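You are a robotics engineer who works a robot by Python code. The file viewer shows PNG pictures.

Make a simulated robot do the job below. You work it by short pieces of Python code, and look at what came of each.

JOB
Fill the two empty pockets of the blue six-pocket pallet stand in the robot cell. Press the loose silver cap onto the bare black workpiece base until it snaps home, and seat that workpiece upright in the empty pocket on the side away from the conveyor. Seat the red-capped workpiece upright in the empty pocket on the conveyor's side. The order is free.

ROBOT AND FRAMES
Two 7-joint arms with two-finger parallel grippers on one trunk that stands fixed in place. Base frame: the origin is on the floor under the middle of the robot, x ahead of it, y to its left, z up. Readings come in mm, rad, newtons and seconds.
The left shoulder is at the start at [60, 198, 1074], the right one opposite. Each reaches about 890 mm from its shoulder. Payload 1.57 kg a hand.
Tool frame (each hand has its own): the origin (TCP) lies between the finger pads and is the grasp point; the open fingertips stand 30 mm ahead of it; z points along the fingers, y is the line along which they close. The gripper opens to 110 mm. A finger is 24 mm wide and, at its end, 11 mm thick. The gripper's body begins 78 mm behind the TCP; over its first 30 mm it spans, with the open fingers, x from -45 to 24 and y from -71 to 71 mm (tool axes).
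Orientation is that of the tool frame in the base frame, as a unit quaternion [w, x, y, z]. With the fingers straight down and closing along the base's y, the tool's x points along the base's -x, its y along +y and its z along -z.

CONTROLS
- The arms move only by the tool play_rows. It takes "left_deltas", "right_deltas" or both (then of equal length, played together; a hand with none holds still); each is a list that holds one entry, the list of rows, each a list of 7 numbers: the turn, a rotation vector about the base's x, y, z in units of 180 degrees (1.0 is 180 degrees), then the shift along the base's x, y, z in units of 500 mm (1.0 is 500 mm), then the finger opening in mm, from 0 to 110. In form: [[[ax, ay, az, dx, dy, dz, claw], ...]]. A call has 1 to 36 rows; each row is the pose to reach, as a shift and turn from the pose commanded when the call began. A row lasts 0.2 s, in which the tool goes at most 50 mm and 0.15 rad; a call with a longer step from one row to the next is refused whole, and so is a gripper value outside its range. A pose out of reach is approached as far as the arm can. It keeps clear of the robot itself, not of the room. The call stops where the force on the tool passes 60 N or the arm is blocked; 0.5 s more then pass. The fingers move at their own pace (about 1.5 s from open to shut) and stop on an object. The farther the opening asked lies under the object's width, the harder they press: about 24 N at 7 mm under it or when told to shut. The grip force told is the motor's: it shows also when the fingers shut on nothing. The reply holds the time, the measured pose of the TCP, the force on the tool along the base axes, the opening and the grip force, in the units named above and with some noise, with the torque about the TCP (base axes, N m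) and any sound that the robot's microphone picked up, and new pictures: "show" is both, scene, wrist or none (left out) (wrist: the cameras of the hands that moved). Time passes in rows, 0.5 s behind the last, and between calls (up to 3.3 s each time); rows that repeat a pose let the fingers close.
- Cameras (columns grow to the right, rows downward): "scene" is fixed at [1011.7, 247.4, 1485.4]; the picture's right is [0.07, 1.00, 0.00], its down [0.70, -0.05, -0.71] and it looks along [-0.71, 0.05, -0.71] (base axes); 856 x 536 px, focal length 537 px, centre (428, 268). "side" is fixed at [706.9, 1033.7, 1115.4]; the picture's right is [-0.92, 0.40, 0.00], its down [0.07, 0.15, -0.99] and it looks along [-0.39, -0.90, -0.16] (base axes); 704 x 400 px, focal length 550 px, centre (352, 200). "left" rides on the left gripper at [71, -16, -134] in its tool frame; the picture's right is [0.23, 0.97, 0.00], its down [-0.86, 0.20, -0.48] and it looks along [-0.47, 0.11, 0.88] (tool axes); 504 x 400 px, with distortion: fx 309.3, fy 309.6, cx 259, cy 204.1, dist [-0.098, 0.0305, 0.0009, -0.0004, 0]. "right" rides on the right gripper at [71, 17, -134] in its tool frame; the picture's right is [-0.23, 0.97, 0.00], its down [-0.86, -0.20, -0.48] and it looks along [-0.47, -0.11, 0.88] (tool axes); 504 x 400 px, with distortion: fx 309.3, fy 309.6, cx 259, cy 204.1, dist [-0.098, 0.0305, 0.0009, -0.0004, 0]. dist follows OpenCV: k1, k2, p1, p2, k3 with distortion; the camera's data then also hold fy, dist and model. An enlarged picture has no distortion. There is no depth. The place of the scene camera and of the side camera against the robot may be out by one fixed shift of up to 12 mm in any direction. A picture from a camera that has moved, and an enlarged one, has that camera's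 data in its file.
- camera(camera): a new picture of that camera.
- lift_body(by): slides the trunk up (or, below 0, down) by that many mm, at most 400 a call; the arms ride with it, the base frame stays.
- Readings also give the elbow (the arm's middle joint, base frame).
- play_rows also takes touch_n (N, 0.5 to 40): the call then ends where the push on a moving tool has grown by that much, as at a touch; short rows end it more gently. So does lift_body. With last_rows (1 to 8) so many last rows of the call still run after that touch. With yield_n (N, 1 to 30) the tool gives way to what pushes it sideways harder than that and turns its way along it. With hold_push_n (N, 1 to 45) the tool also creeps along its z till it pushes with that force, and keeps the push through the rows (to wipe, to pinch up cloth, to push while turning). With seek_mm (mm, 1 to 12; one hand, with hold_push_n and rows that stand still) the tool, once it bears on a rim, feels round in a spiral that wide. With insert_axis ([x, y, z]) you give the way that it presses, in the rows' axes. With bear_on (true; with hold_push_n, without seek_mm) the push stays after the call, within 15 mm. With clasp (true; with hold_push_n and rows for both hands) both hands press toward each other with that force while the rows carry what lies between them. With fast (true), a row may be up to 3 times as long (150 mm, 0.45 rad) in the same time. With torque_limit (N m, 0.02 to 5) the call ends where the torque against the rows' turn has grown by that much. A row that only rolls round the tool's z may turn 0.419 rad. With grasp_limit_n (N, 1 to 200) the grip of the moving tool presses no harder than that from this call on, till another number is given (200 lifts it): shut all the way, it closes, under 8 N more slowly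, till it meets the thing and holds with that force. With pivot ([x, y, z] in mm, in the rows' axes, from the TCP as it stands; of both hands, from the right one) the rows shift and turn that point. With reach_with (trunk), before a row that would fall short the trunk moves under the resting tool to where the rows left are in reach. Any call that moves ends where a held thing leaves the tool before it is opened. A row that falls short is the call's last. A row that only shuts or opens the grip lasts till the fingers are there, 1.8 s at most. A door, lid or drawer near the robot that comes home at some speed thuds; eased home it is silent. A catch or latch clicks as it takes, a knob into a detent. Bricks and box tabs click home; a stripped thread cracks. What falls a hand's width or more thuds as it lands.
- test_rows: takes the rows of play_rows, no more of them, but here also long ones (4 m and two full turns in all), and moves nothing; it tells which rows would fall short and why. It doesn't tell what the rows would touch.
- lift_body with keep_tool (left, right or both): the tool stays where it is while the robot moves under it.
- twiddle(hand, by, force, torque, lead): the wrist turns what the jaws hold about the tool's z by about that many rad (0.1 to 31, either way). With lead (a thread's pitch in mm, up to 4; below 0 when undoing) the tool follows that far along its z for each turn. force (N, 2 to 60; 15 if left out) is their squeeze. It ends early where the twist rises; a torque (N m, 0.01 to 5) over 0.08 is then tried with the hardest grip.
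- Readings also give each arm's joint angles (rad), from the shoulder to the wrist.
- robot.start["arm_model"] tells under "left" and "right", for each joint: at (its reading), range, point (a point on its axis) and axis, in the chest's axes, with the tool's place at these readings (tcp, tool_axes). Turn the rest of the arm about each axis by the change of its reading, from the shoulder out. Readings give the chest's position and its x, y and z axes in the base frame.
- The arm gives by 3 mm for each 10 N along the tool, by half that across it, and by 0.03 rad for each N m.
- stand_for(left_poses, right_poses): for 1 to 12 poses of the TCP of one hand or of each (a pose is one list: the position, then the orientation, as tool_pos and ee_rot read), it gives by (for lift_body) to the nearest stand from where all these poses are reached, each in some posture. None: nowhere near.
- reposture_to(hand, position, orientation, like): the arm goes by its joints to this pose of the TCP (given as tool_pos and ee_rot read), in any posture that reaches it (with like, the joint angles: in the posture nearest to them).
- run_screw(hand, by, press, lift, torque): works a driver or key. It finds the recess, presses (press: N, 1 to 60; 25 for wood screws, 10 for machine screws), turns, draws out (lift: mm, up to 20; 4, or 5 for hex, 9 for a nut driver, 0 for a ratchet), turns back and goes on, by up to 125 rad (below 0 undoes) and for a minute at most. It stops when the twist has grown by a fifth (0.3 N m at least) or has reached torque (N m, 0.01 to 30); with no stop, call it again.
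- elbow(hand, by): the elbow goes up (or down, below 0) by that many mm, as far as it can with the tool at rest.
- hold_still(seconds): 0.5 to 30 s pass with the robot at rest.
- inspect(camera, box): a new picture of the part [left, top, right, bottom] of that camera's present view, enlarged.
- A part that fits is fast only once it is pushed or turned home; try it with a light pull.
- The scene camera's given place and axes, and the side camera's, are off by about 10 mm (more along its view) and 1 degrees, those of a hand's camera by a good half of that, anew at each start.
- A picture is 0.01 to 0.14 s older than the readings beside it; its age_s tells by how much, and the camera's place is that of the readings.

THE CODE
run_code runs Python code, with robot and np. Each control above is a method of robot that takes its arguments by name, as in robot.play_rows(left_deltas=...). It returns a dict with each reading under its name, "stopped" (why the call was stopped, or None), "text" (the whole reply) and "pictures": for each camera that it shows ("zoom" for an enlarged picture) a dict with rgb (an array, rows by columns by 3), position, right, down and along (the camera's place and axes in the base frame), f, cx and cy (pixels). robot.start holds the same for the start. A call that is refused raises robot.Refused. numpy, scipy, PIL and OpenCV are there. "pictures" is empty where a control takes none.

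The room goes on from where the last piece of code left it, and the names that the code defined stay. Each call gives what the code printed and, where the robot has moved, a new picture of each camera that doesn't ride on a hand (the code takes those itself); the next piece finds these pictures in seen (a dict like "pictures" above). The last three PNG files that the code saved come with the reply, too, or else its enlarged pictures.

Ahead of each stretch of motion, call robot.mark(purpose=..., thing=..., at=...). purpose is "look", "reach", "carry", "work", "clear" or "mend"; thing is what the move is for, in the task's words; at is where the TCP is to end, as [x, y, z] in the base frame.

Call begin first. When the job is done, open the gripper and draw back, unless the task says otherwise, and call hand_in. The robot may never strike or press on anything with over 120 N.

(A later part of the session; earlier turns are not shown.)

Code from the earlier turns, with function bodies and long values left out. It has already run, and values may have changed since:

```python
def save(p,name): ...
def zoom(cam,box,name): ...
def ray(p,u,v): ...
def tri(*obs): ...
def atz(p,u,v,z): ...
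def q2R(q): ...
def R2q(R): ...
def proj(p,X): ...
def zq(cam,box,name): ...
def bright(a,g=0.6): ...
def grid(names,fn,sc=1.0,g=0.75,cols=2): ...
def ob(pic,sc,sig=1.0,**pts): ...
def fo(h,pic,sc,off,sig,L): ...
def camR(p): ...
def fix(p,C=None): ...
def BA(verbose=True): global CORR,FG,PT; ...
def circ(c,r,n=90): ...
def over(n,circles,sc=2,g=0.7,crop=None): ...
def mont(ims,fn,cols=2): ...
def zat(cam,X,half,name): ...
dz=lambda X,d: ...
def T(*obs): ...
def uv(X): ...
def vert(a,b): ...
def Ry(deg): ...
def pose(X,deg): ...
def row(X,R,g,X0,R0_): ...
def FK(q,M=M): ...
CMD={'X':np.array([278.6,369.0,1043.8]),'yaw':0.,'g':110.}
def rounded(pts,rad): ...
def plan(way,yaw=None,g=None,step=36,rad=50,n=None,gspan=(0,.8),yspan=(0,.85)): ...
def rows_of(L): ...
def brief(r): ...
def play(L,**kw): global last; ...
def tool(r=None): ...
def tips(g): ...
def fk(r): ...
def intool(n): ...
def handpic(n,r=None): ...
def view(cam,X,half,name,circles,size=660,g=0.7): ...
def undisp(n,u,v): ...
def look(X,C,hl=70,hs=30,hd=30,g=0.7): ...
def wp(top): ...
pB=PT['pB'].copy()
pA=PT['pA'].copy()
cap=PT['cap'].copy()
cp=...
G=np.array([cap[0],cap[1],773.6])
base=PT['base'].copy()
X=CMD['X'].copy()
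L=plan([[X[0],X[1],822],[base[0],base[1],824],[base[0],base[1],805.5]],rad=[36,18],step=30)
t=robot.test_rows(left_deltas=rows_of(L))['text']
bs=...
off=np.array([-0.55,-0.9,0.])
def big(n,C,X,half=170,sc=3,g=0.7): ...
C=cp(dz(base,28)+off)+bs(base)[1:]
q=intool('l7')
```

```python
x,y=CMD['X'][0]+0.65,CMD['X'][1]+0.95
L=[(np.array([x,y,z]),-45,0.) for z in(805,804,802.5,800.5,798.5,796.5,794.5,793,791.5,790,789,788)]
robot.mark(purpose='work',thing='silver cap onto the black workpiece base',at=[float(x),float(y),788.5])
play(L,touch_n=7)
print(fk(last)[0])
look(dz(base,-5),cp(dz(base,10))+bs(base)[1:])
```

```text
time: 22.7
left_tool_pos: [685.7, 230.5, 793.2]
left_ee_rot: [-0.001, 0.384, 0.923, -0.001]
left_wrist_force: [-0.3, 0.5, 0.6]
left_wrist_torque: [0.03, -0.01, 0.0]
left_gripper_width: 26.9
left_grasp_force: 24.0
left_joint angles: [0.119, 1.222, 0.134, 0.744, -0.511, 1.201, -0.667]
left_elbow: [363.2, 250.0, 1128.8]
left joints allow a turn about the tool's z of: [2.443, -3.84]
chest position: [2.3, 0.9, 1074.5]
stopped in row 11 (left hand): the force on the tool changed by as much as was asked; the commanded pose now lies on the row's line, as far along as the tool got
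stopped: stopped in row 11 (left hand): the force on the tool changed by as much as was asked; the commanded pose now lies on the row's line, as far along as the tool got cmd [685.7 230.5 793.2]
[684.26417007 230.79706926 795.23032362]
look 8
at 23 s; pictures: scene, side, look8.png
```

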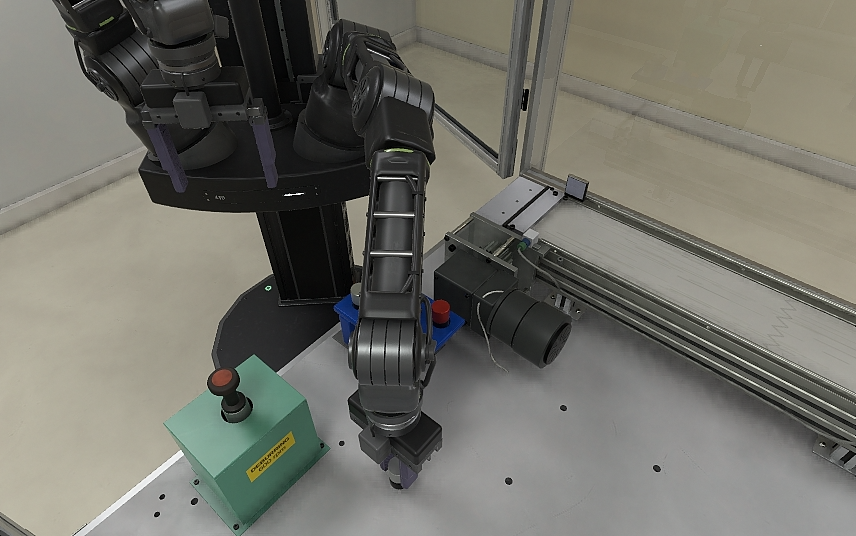

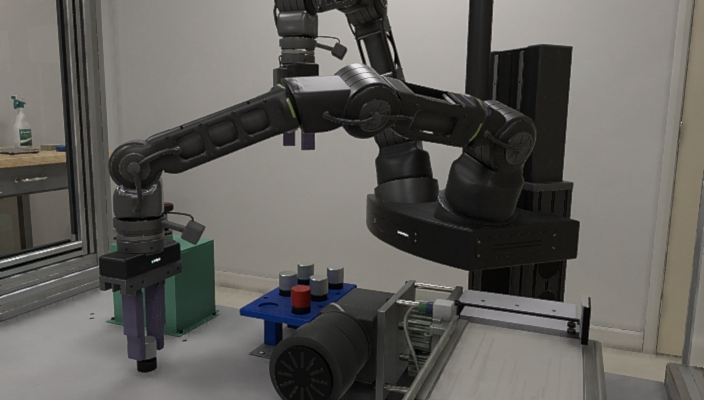

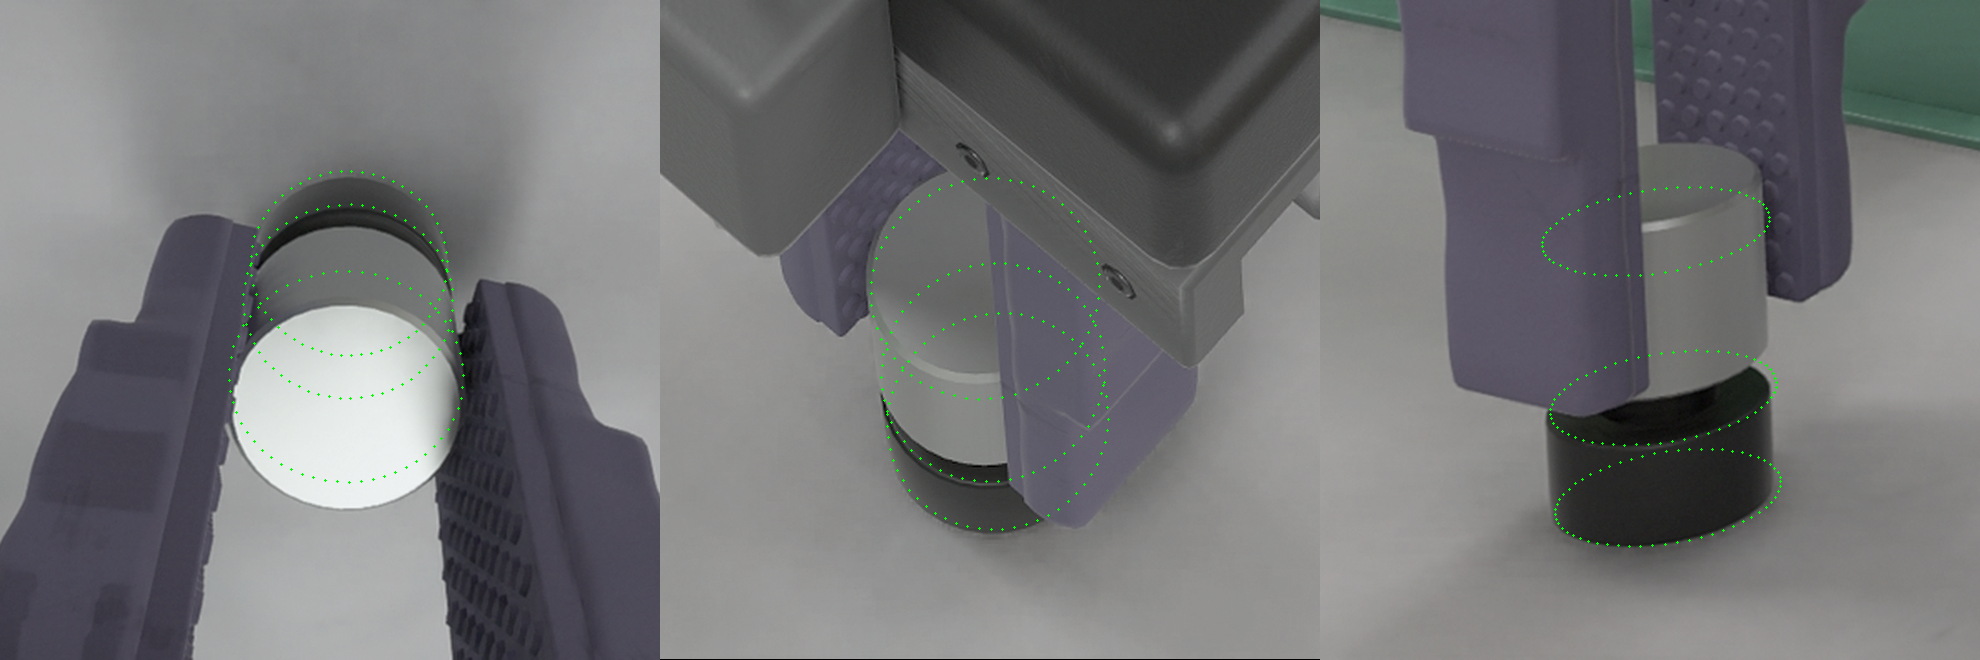

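```python
CMD['X']=np.array([x,y,794.3])
L=[(np.array([x,y,794.3-d]),-45,0.) for d in(1.5,3.5,5.5,7.5,9,10.5,12,13,13.5)]
play(L)
print(fk(last)[0])
look(dz(base,-5),cp(dz(base,10))+bs(base)[1:])
```

```text
time: 24.6
left_tool_pos: [686.6, 230.5, 787.8]
left_ee_rot: [0.002, 0.383, 0.924, -0.001]
left_wrist_force: [-2.7, -0.6, 15.4]
left_wrist_torque: [-0.03, 0.12, 0.01]
left_gripper_width: 26.9
left_grasp_force: 24.2
left_joint angles: [0.12, 1.246, 0.133, 0.719, -0.51, 1.196, -0.672]
left_elbow: [363.7, 250.1, 1122.6]
left joints allow a turn about the tool's z of: [2.443, -3.84]
chest position: [1.1, -0.4, 1072.8]
heard: snap
stopped: None cmd [685.7 231.7 780.8]
[685.99371316 228.67848983 787.17998488]
look 9
at 25 s; pictures: scene, side, look9.png
```

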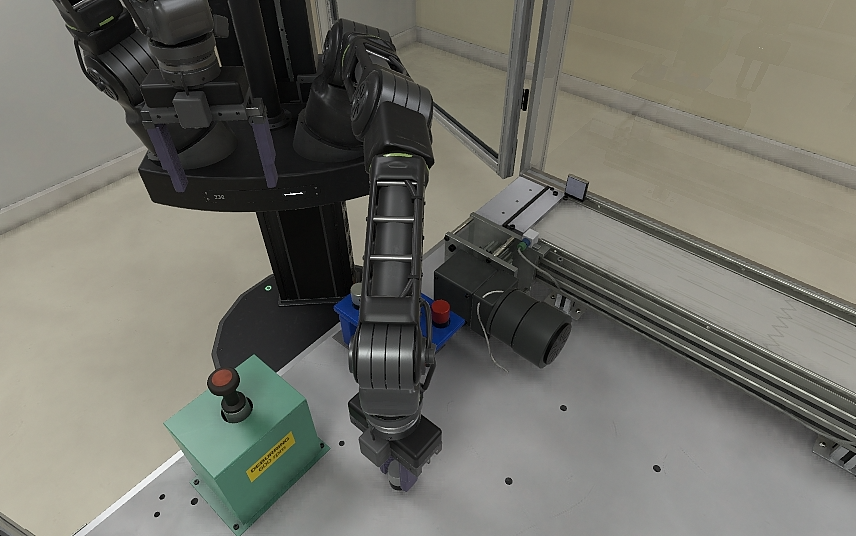

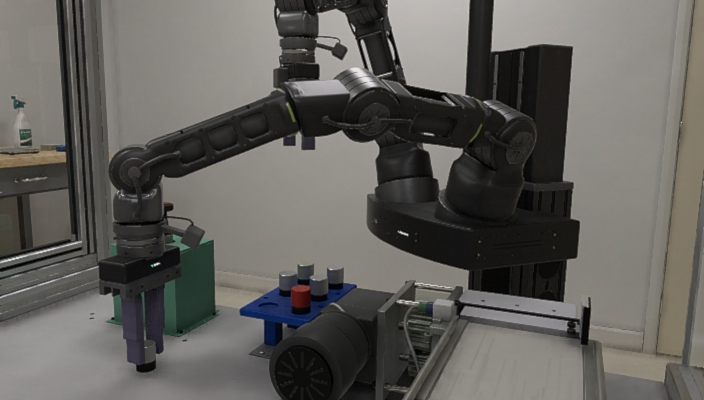

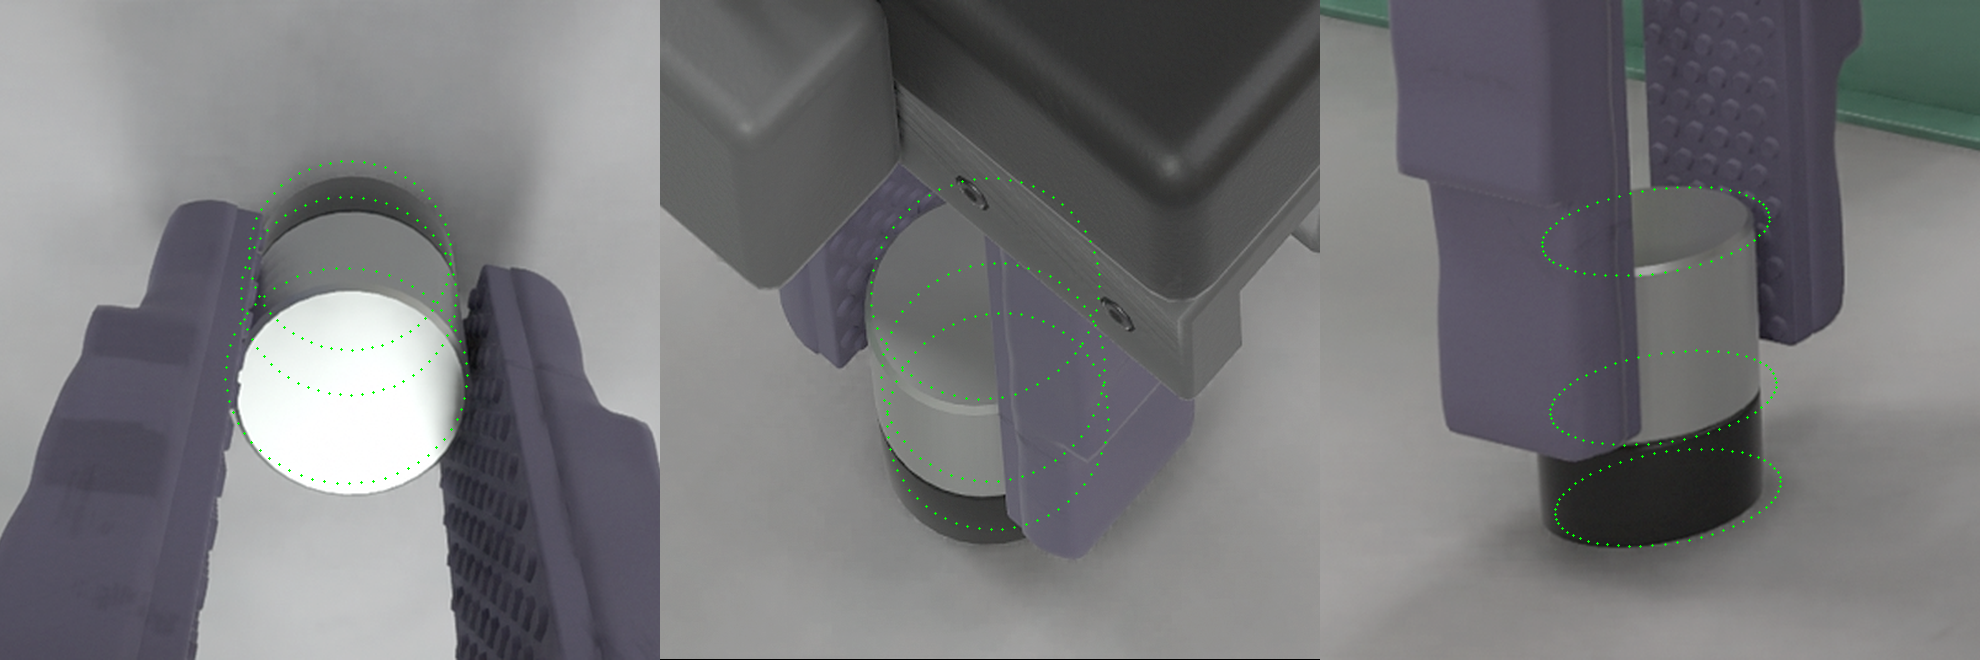

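```python
robot.mark(purpose='work',thing='silver-capped workpiece, light pull on the cap',at=[float(x),float(y),810.])
play(plan([[x,y,810.]],n=5))
look(dz(base,12),cp(dz(base,31.4))+bs(dz(base,21.4))[1:])
```

```text
time: 26.1
left_tool_pos: [685.5, 231.6, 808.4]
left_ee_rot: [-0.001, 0.384, 0.923, -0.001]
left_wrist_force: [0.3, 0.4, 0.0]
left_wrist_torque: [-0.01, -0.02, 0.04]
left_gripper_width: 26.9
left_grasp_force: 23.8
left_joint angles: [0.112, 1.199, 0.134, 0.742, -0.504, 1.223, -0.67]
left_elbow: [357.9, 254.3, 1139.1]
left joints allow a turn about the tool's z of: [2.443, -3.84]
chest position: [2.1, 0.8, 1073.6]
stopped: None cmd [685.7 231.7 810. ]
look 10
at 26 s; pictures: scene, side, look10.png
```

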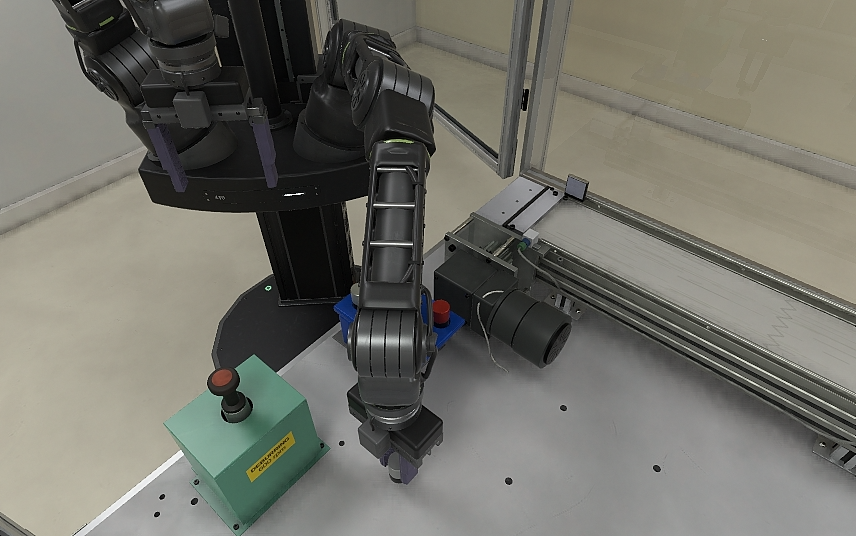

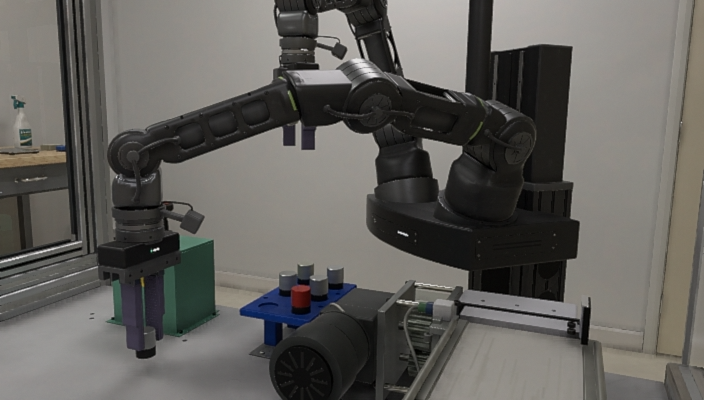

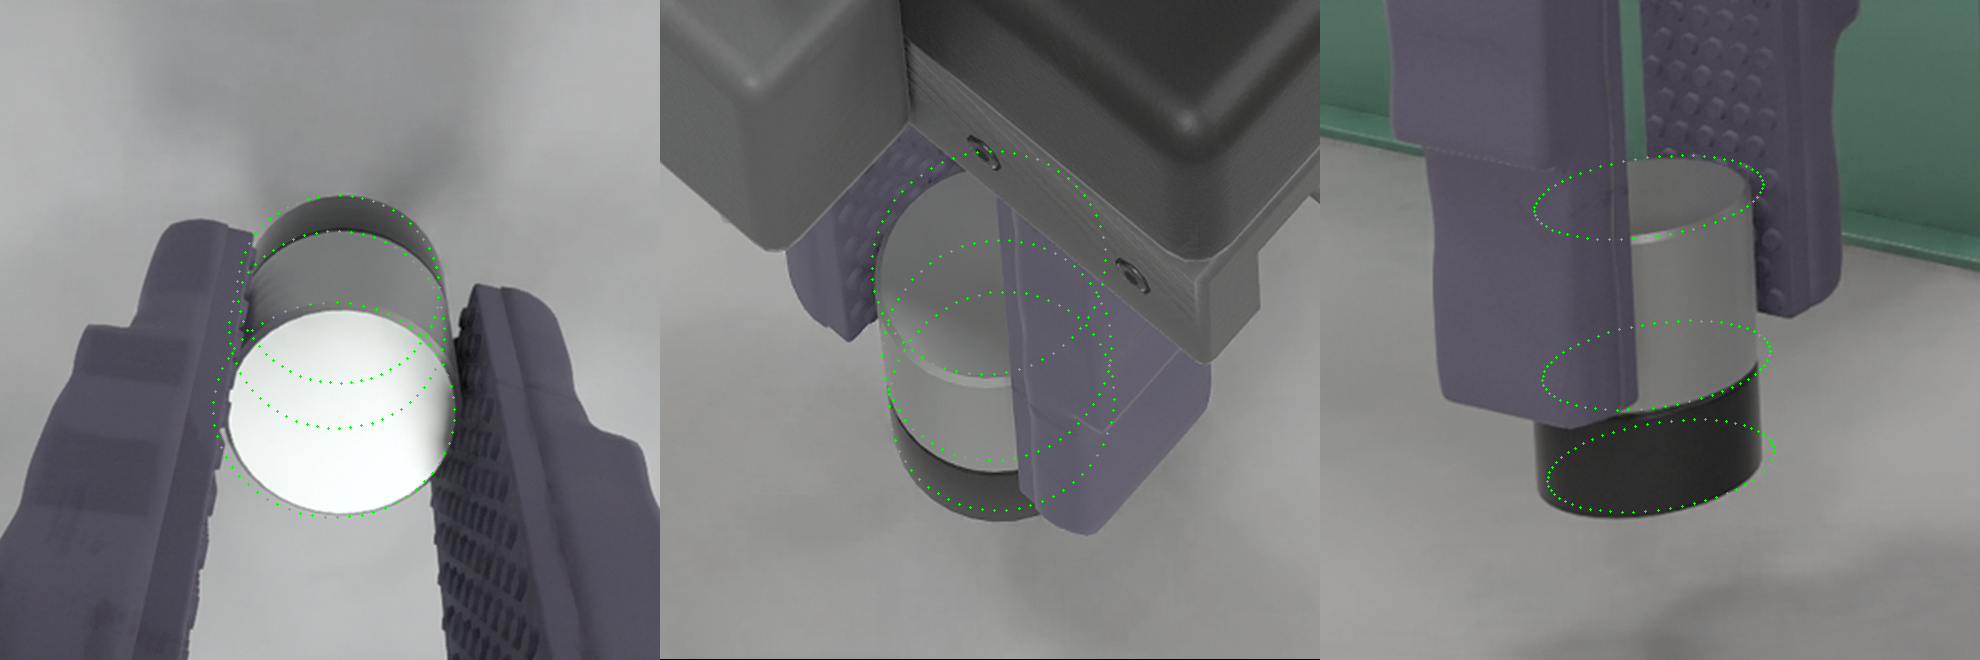

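```python
ax,ay=pA[0]-0.5,pA[1]+0.3
L=plan([[615,247,906],[ax,ay,906],[ax,ay,880.]],rad=[50,25],step=30)
t=robot.test_rows(left_deltas=rows_of(L))['text'];print(len(L),t)
if t.startswith('every'):
    robot.mark(purpose='carry',thing='silver-capped workpiece',at=[float(ax),float(ay),871.])
    play(L)
    print(fk(last)[0])
    look(dz(pA,12),wp(np.array([pA[0],pA[1],870.]))+[(pA,15.25)])
```

```text
12 every row is in reach
time: 28.9
left_tool_pos: [513.5, 270.1, 879.5]
left_ee_rot: [-0.001, 0.384, 0.923, -0.001]
left_wrist_force: [0.2, -0.1, -0.3]
left_wrist_torque: [0.0, 0.0, 0.0]
left_gripper_width: 26.9
left_grasp_force: 24.4
left_joint angles: [0.197, 0.48, 0.106, 1.782, -0.508, 0.913, -0.569]
left_elbow: [231.0, 318.2, 1305.8]
left joints allow a turn about the tool's z of: [2.618, -4.538]
chest position: [2.0, 0.1, 1074.5]
stopped: None cmd [514.6 270.6 880. ]
[512.87191555 269.12491643 881.40531761]
look 11
at 29 s; pictures: scene, side, look11.png
```

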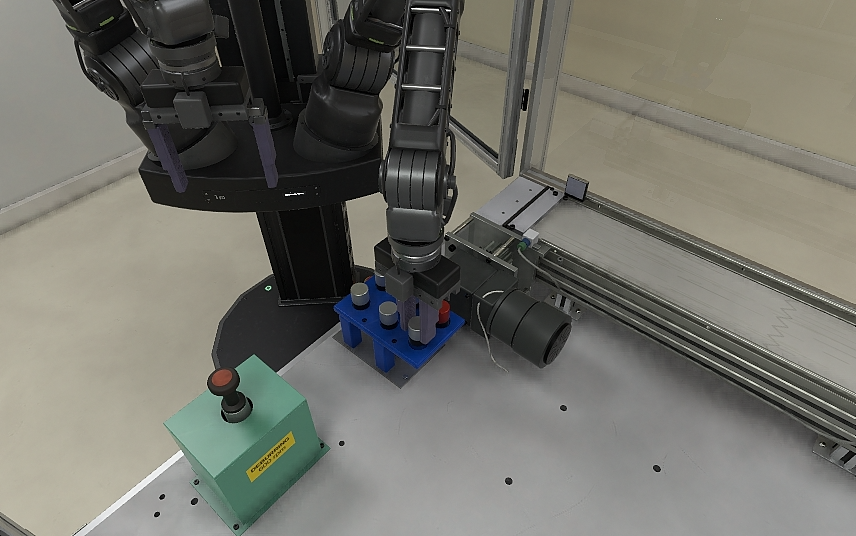

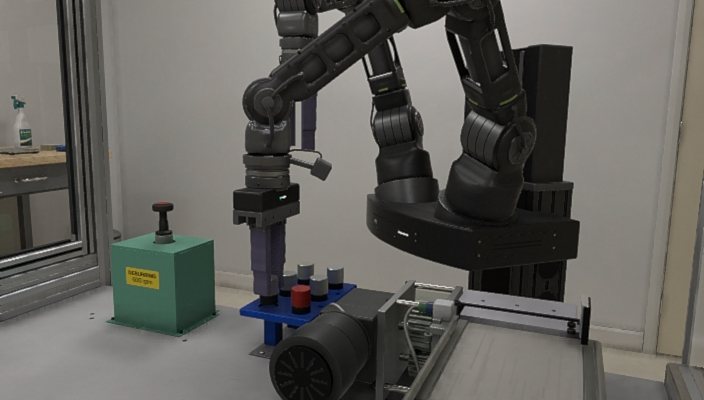

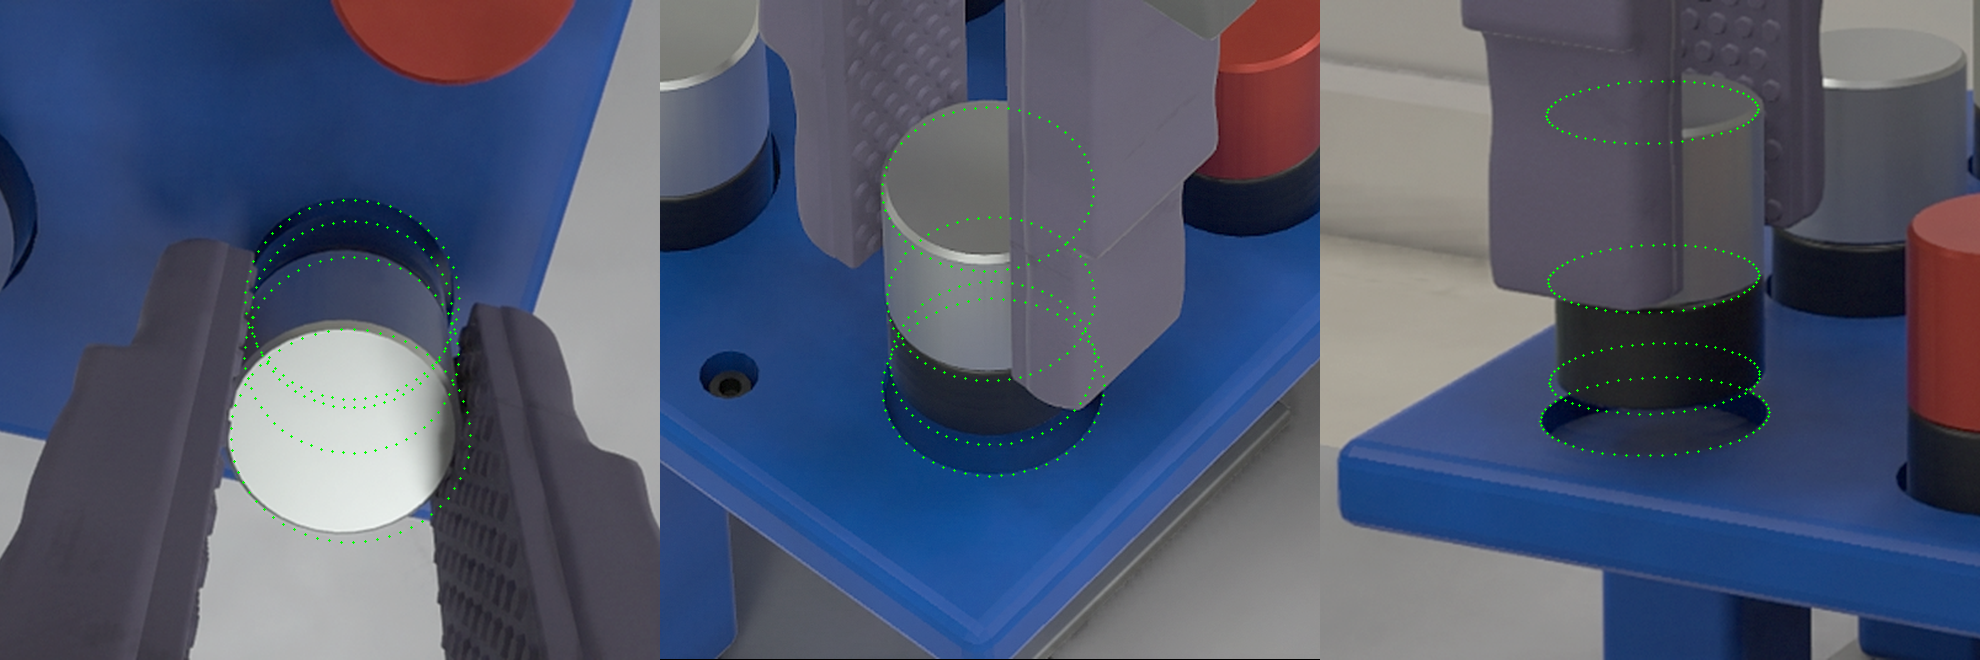

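```python
x,y=ax+0.9,ay+0.6
L=[(np.array([x,y,z]),-45,0.) for z in(879,877.3,875.3,873.4,871.8,870.6,869.7,869)]
play(L,touch_n=4)
look(dz(pA,12),wp(np.array([pA[0],pA[1],860.7]))+[(pA,15.25)])
```

```text
time: 31.3
left_tool_pos: [515.9, 272.9, 870.1]
left_ee_rot: [-0.001, 0.384, 0.923, -0.001]
left_wrist_force: [1.3, -0.9, 0.3]
left_wrist_torque: [0.03, 0.0, -0.02]
left_gripper_width: 26.9
left_grasp_force: 24.0
left_joint angles: [0.201, 0.499, 0.101, 1.778, -0.515, 0.894, -0.567]
left_elbow: [233.6, 312.9, 1300.1]
left joints allow a turn about the tool's z of: [2.618, -4.538]
chest position: [2.0, -0.0, 1074.5]
stopped in row 8 (left hand): the force on the tool changed by as much as was asked; the commanded pose now lies on the row's line, as far along as the tool got
stopped: stopped in row 8 (left hand): the force on the tool changed by as much as was asked; the commanded pose now lies on the row's line, as far along as the tool got cmd [515.9 272.9 870.1]
look 12
at 31 s; pictures: scene, side, look12.png
```

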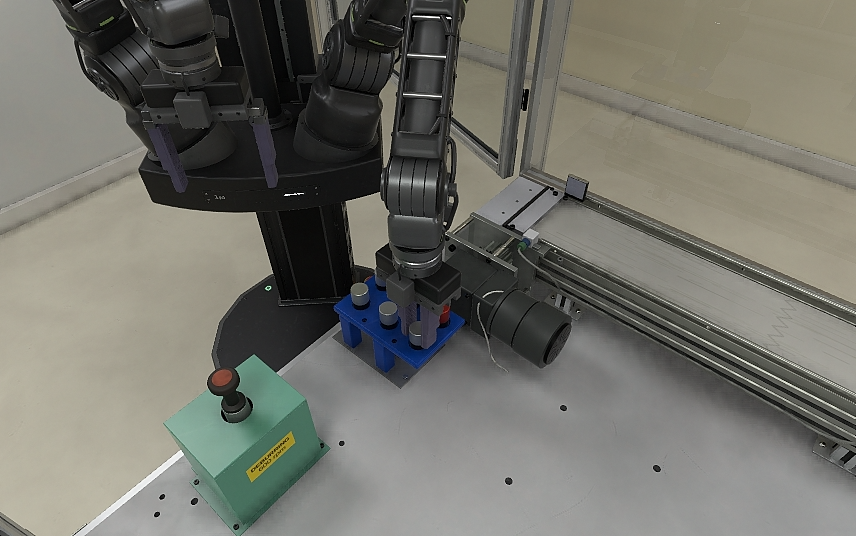

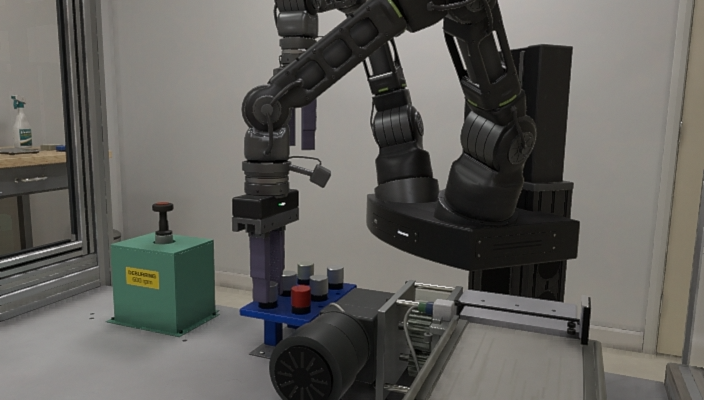

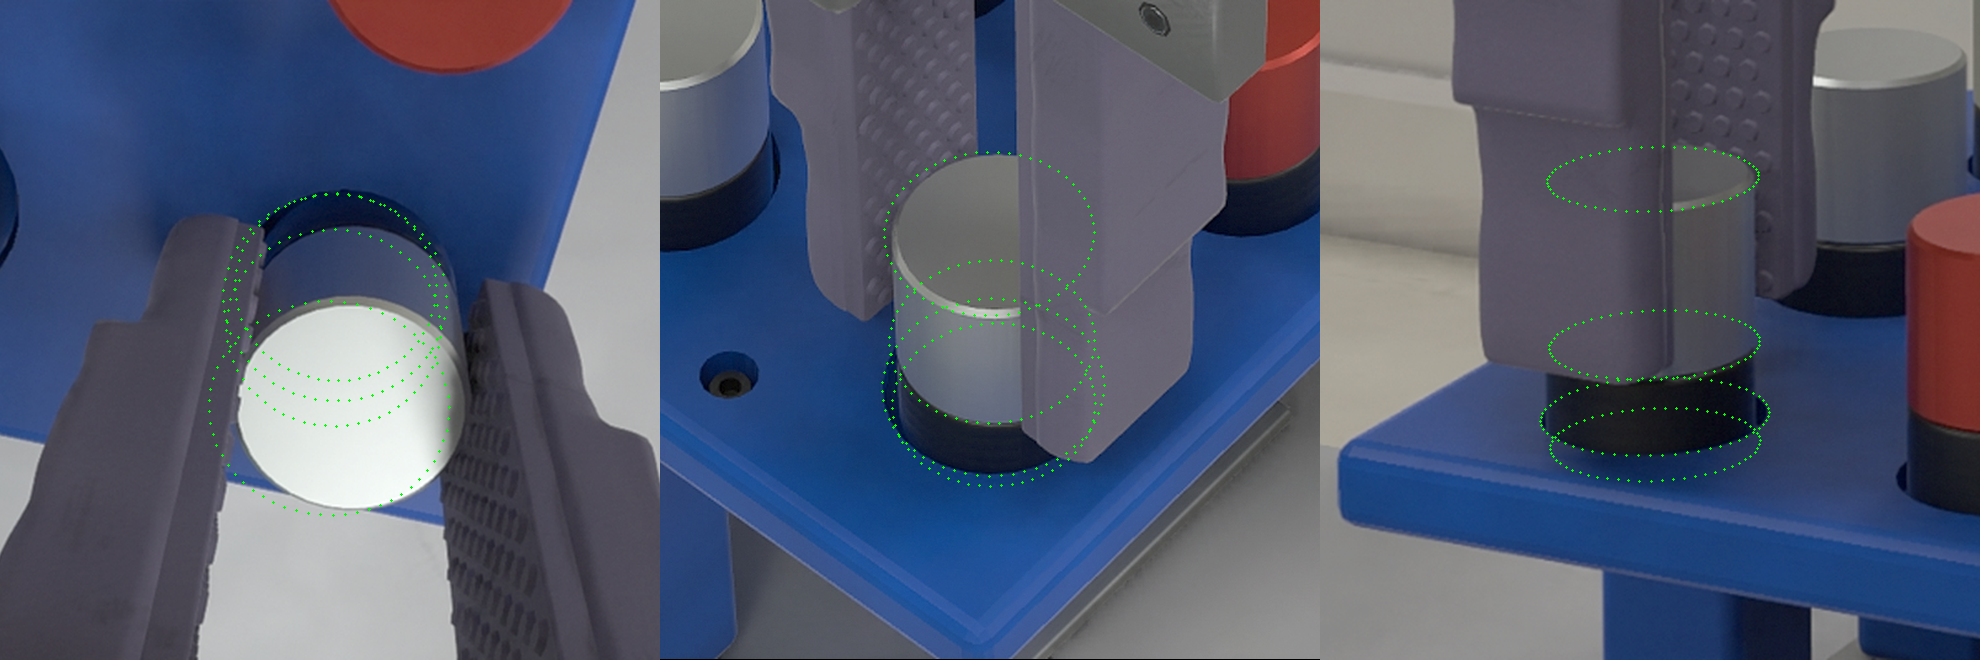

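```python
X=CMD['X'].copy()
robot.mark(purpose='clear',thing='silver-capped workpiece',at=[float(X[0]),float(X[1]),1000.])
L0=[(X,-45,42.)]; CMD['g']=42.
L=L0+plan([[X[0],X[1],1000.]],g=70,step=30,gspan=(.5,1))
t=robot.test_rows(left_deltas=rows_of(L))['text'];print(len(L),t)
if t.startswith('every'):
    play(L)
    C=[(np.array([p[0],p[1],859.9]),14) for p in[pA,pB]+[PT[k] for k in('w1','w2','w3','w4')]]
    zq('scene',[325,255,475,375],'s_end');zq('side',[235,255,365,330],'d_end')
    over('s_end',C,sc=1.6).save('end_s.png');over('d_end',C,sc=2).save('end_d.png')
```

```text
8 every row is in reach
time: 33.8
left_tool_pos: [514.3, 271.3, 998.2]
left_ee_rot: [0.002, 0.383, 0.924, -0.001]
left_wrist_force: [-1.0, -0.1, 0.5]
left_wrist_torque: [-0.01, 0.01, 0.0]
left_gripper_width: 70.0
left_grasp_force: 0.0
left_joint angles: [0.152, 0.318, 0.155, 1.658, -0.424, 1.196, -0.628]
left_elbow: [187.8, 306.8, 1331.9]
left joints allow a turn about the tool's z of: [2.443, -3.84]
chest position: [1.9, -0.0, 1074.5]
stopped: None cmd [ 515.9  272.9 1000. ]
at 34 s; pictures: scene, side, end_s.png, end_d.png
```

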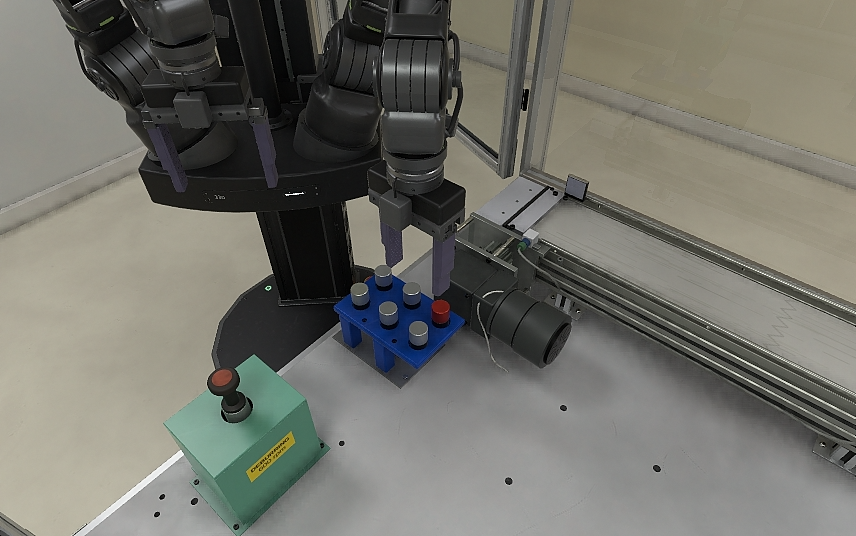

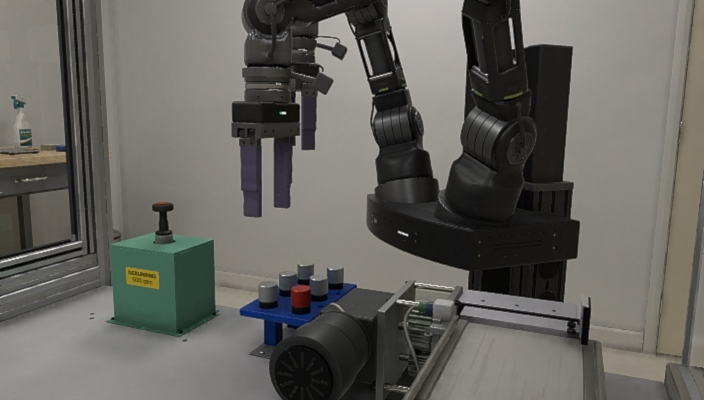

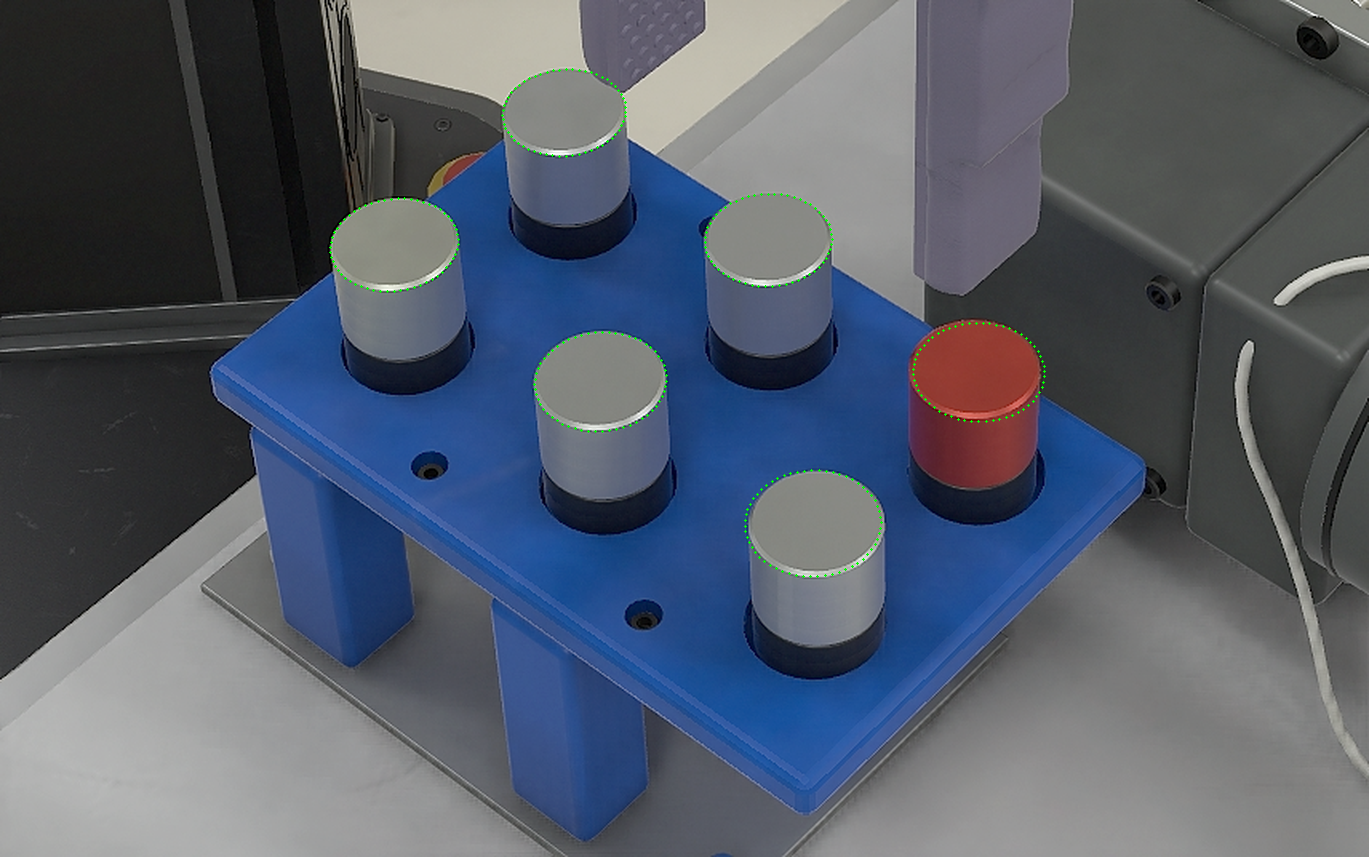

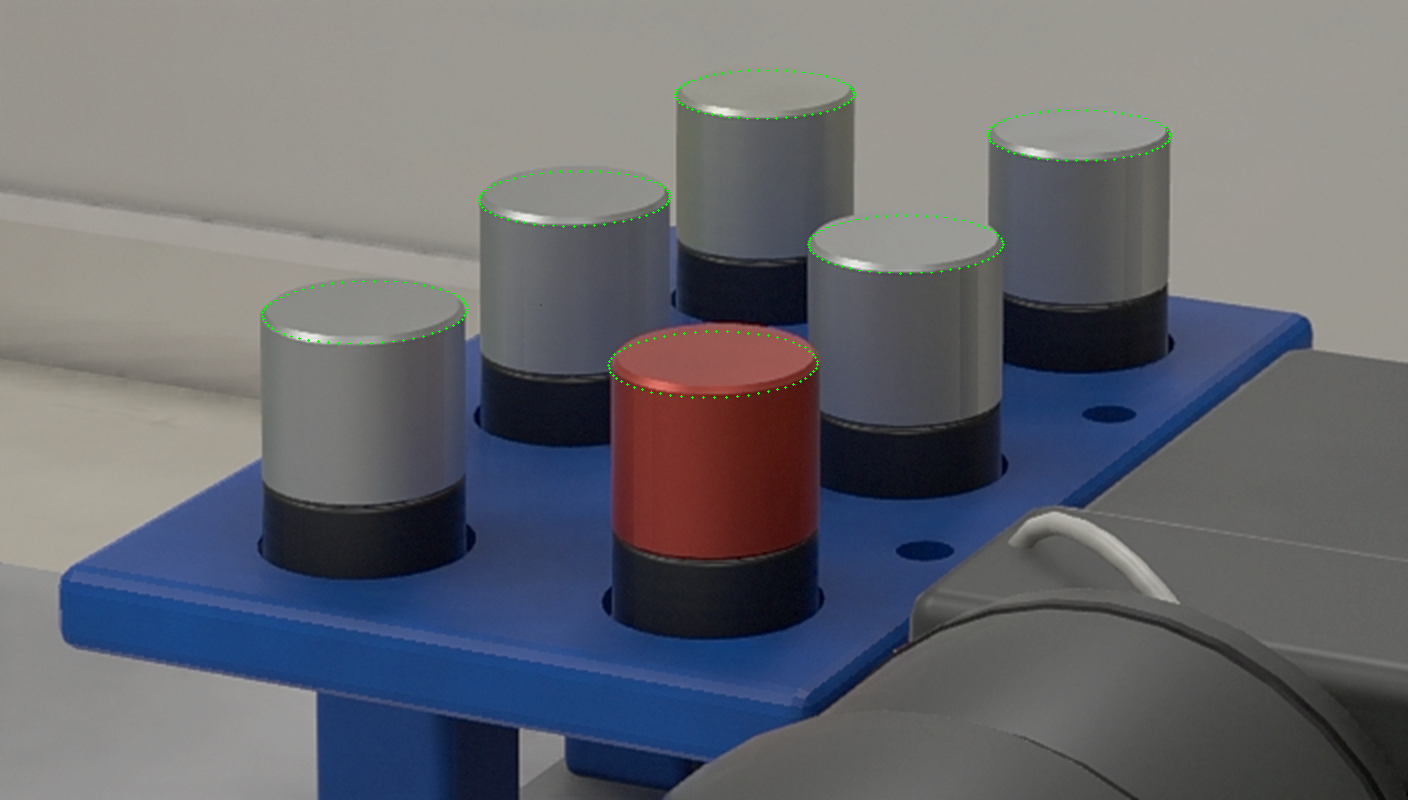

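Request:
hand_in()

```text
Handed in.
```

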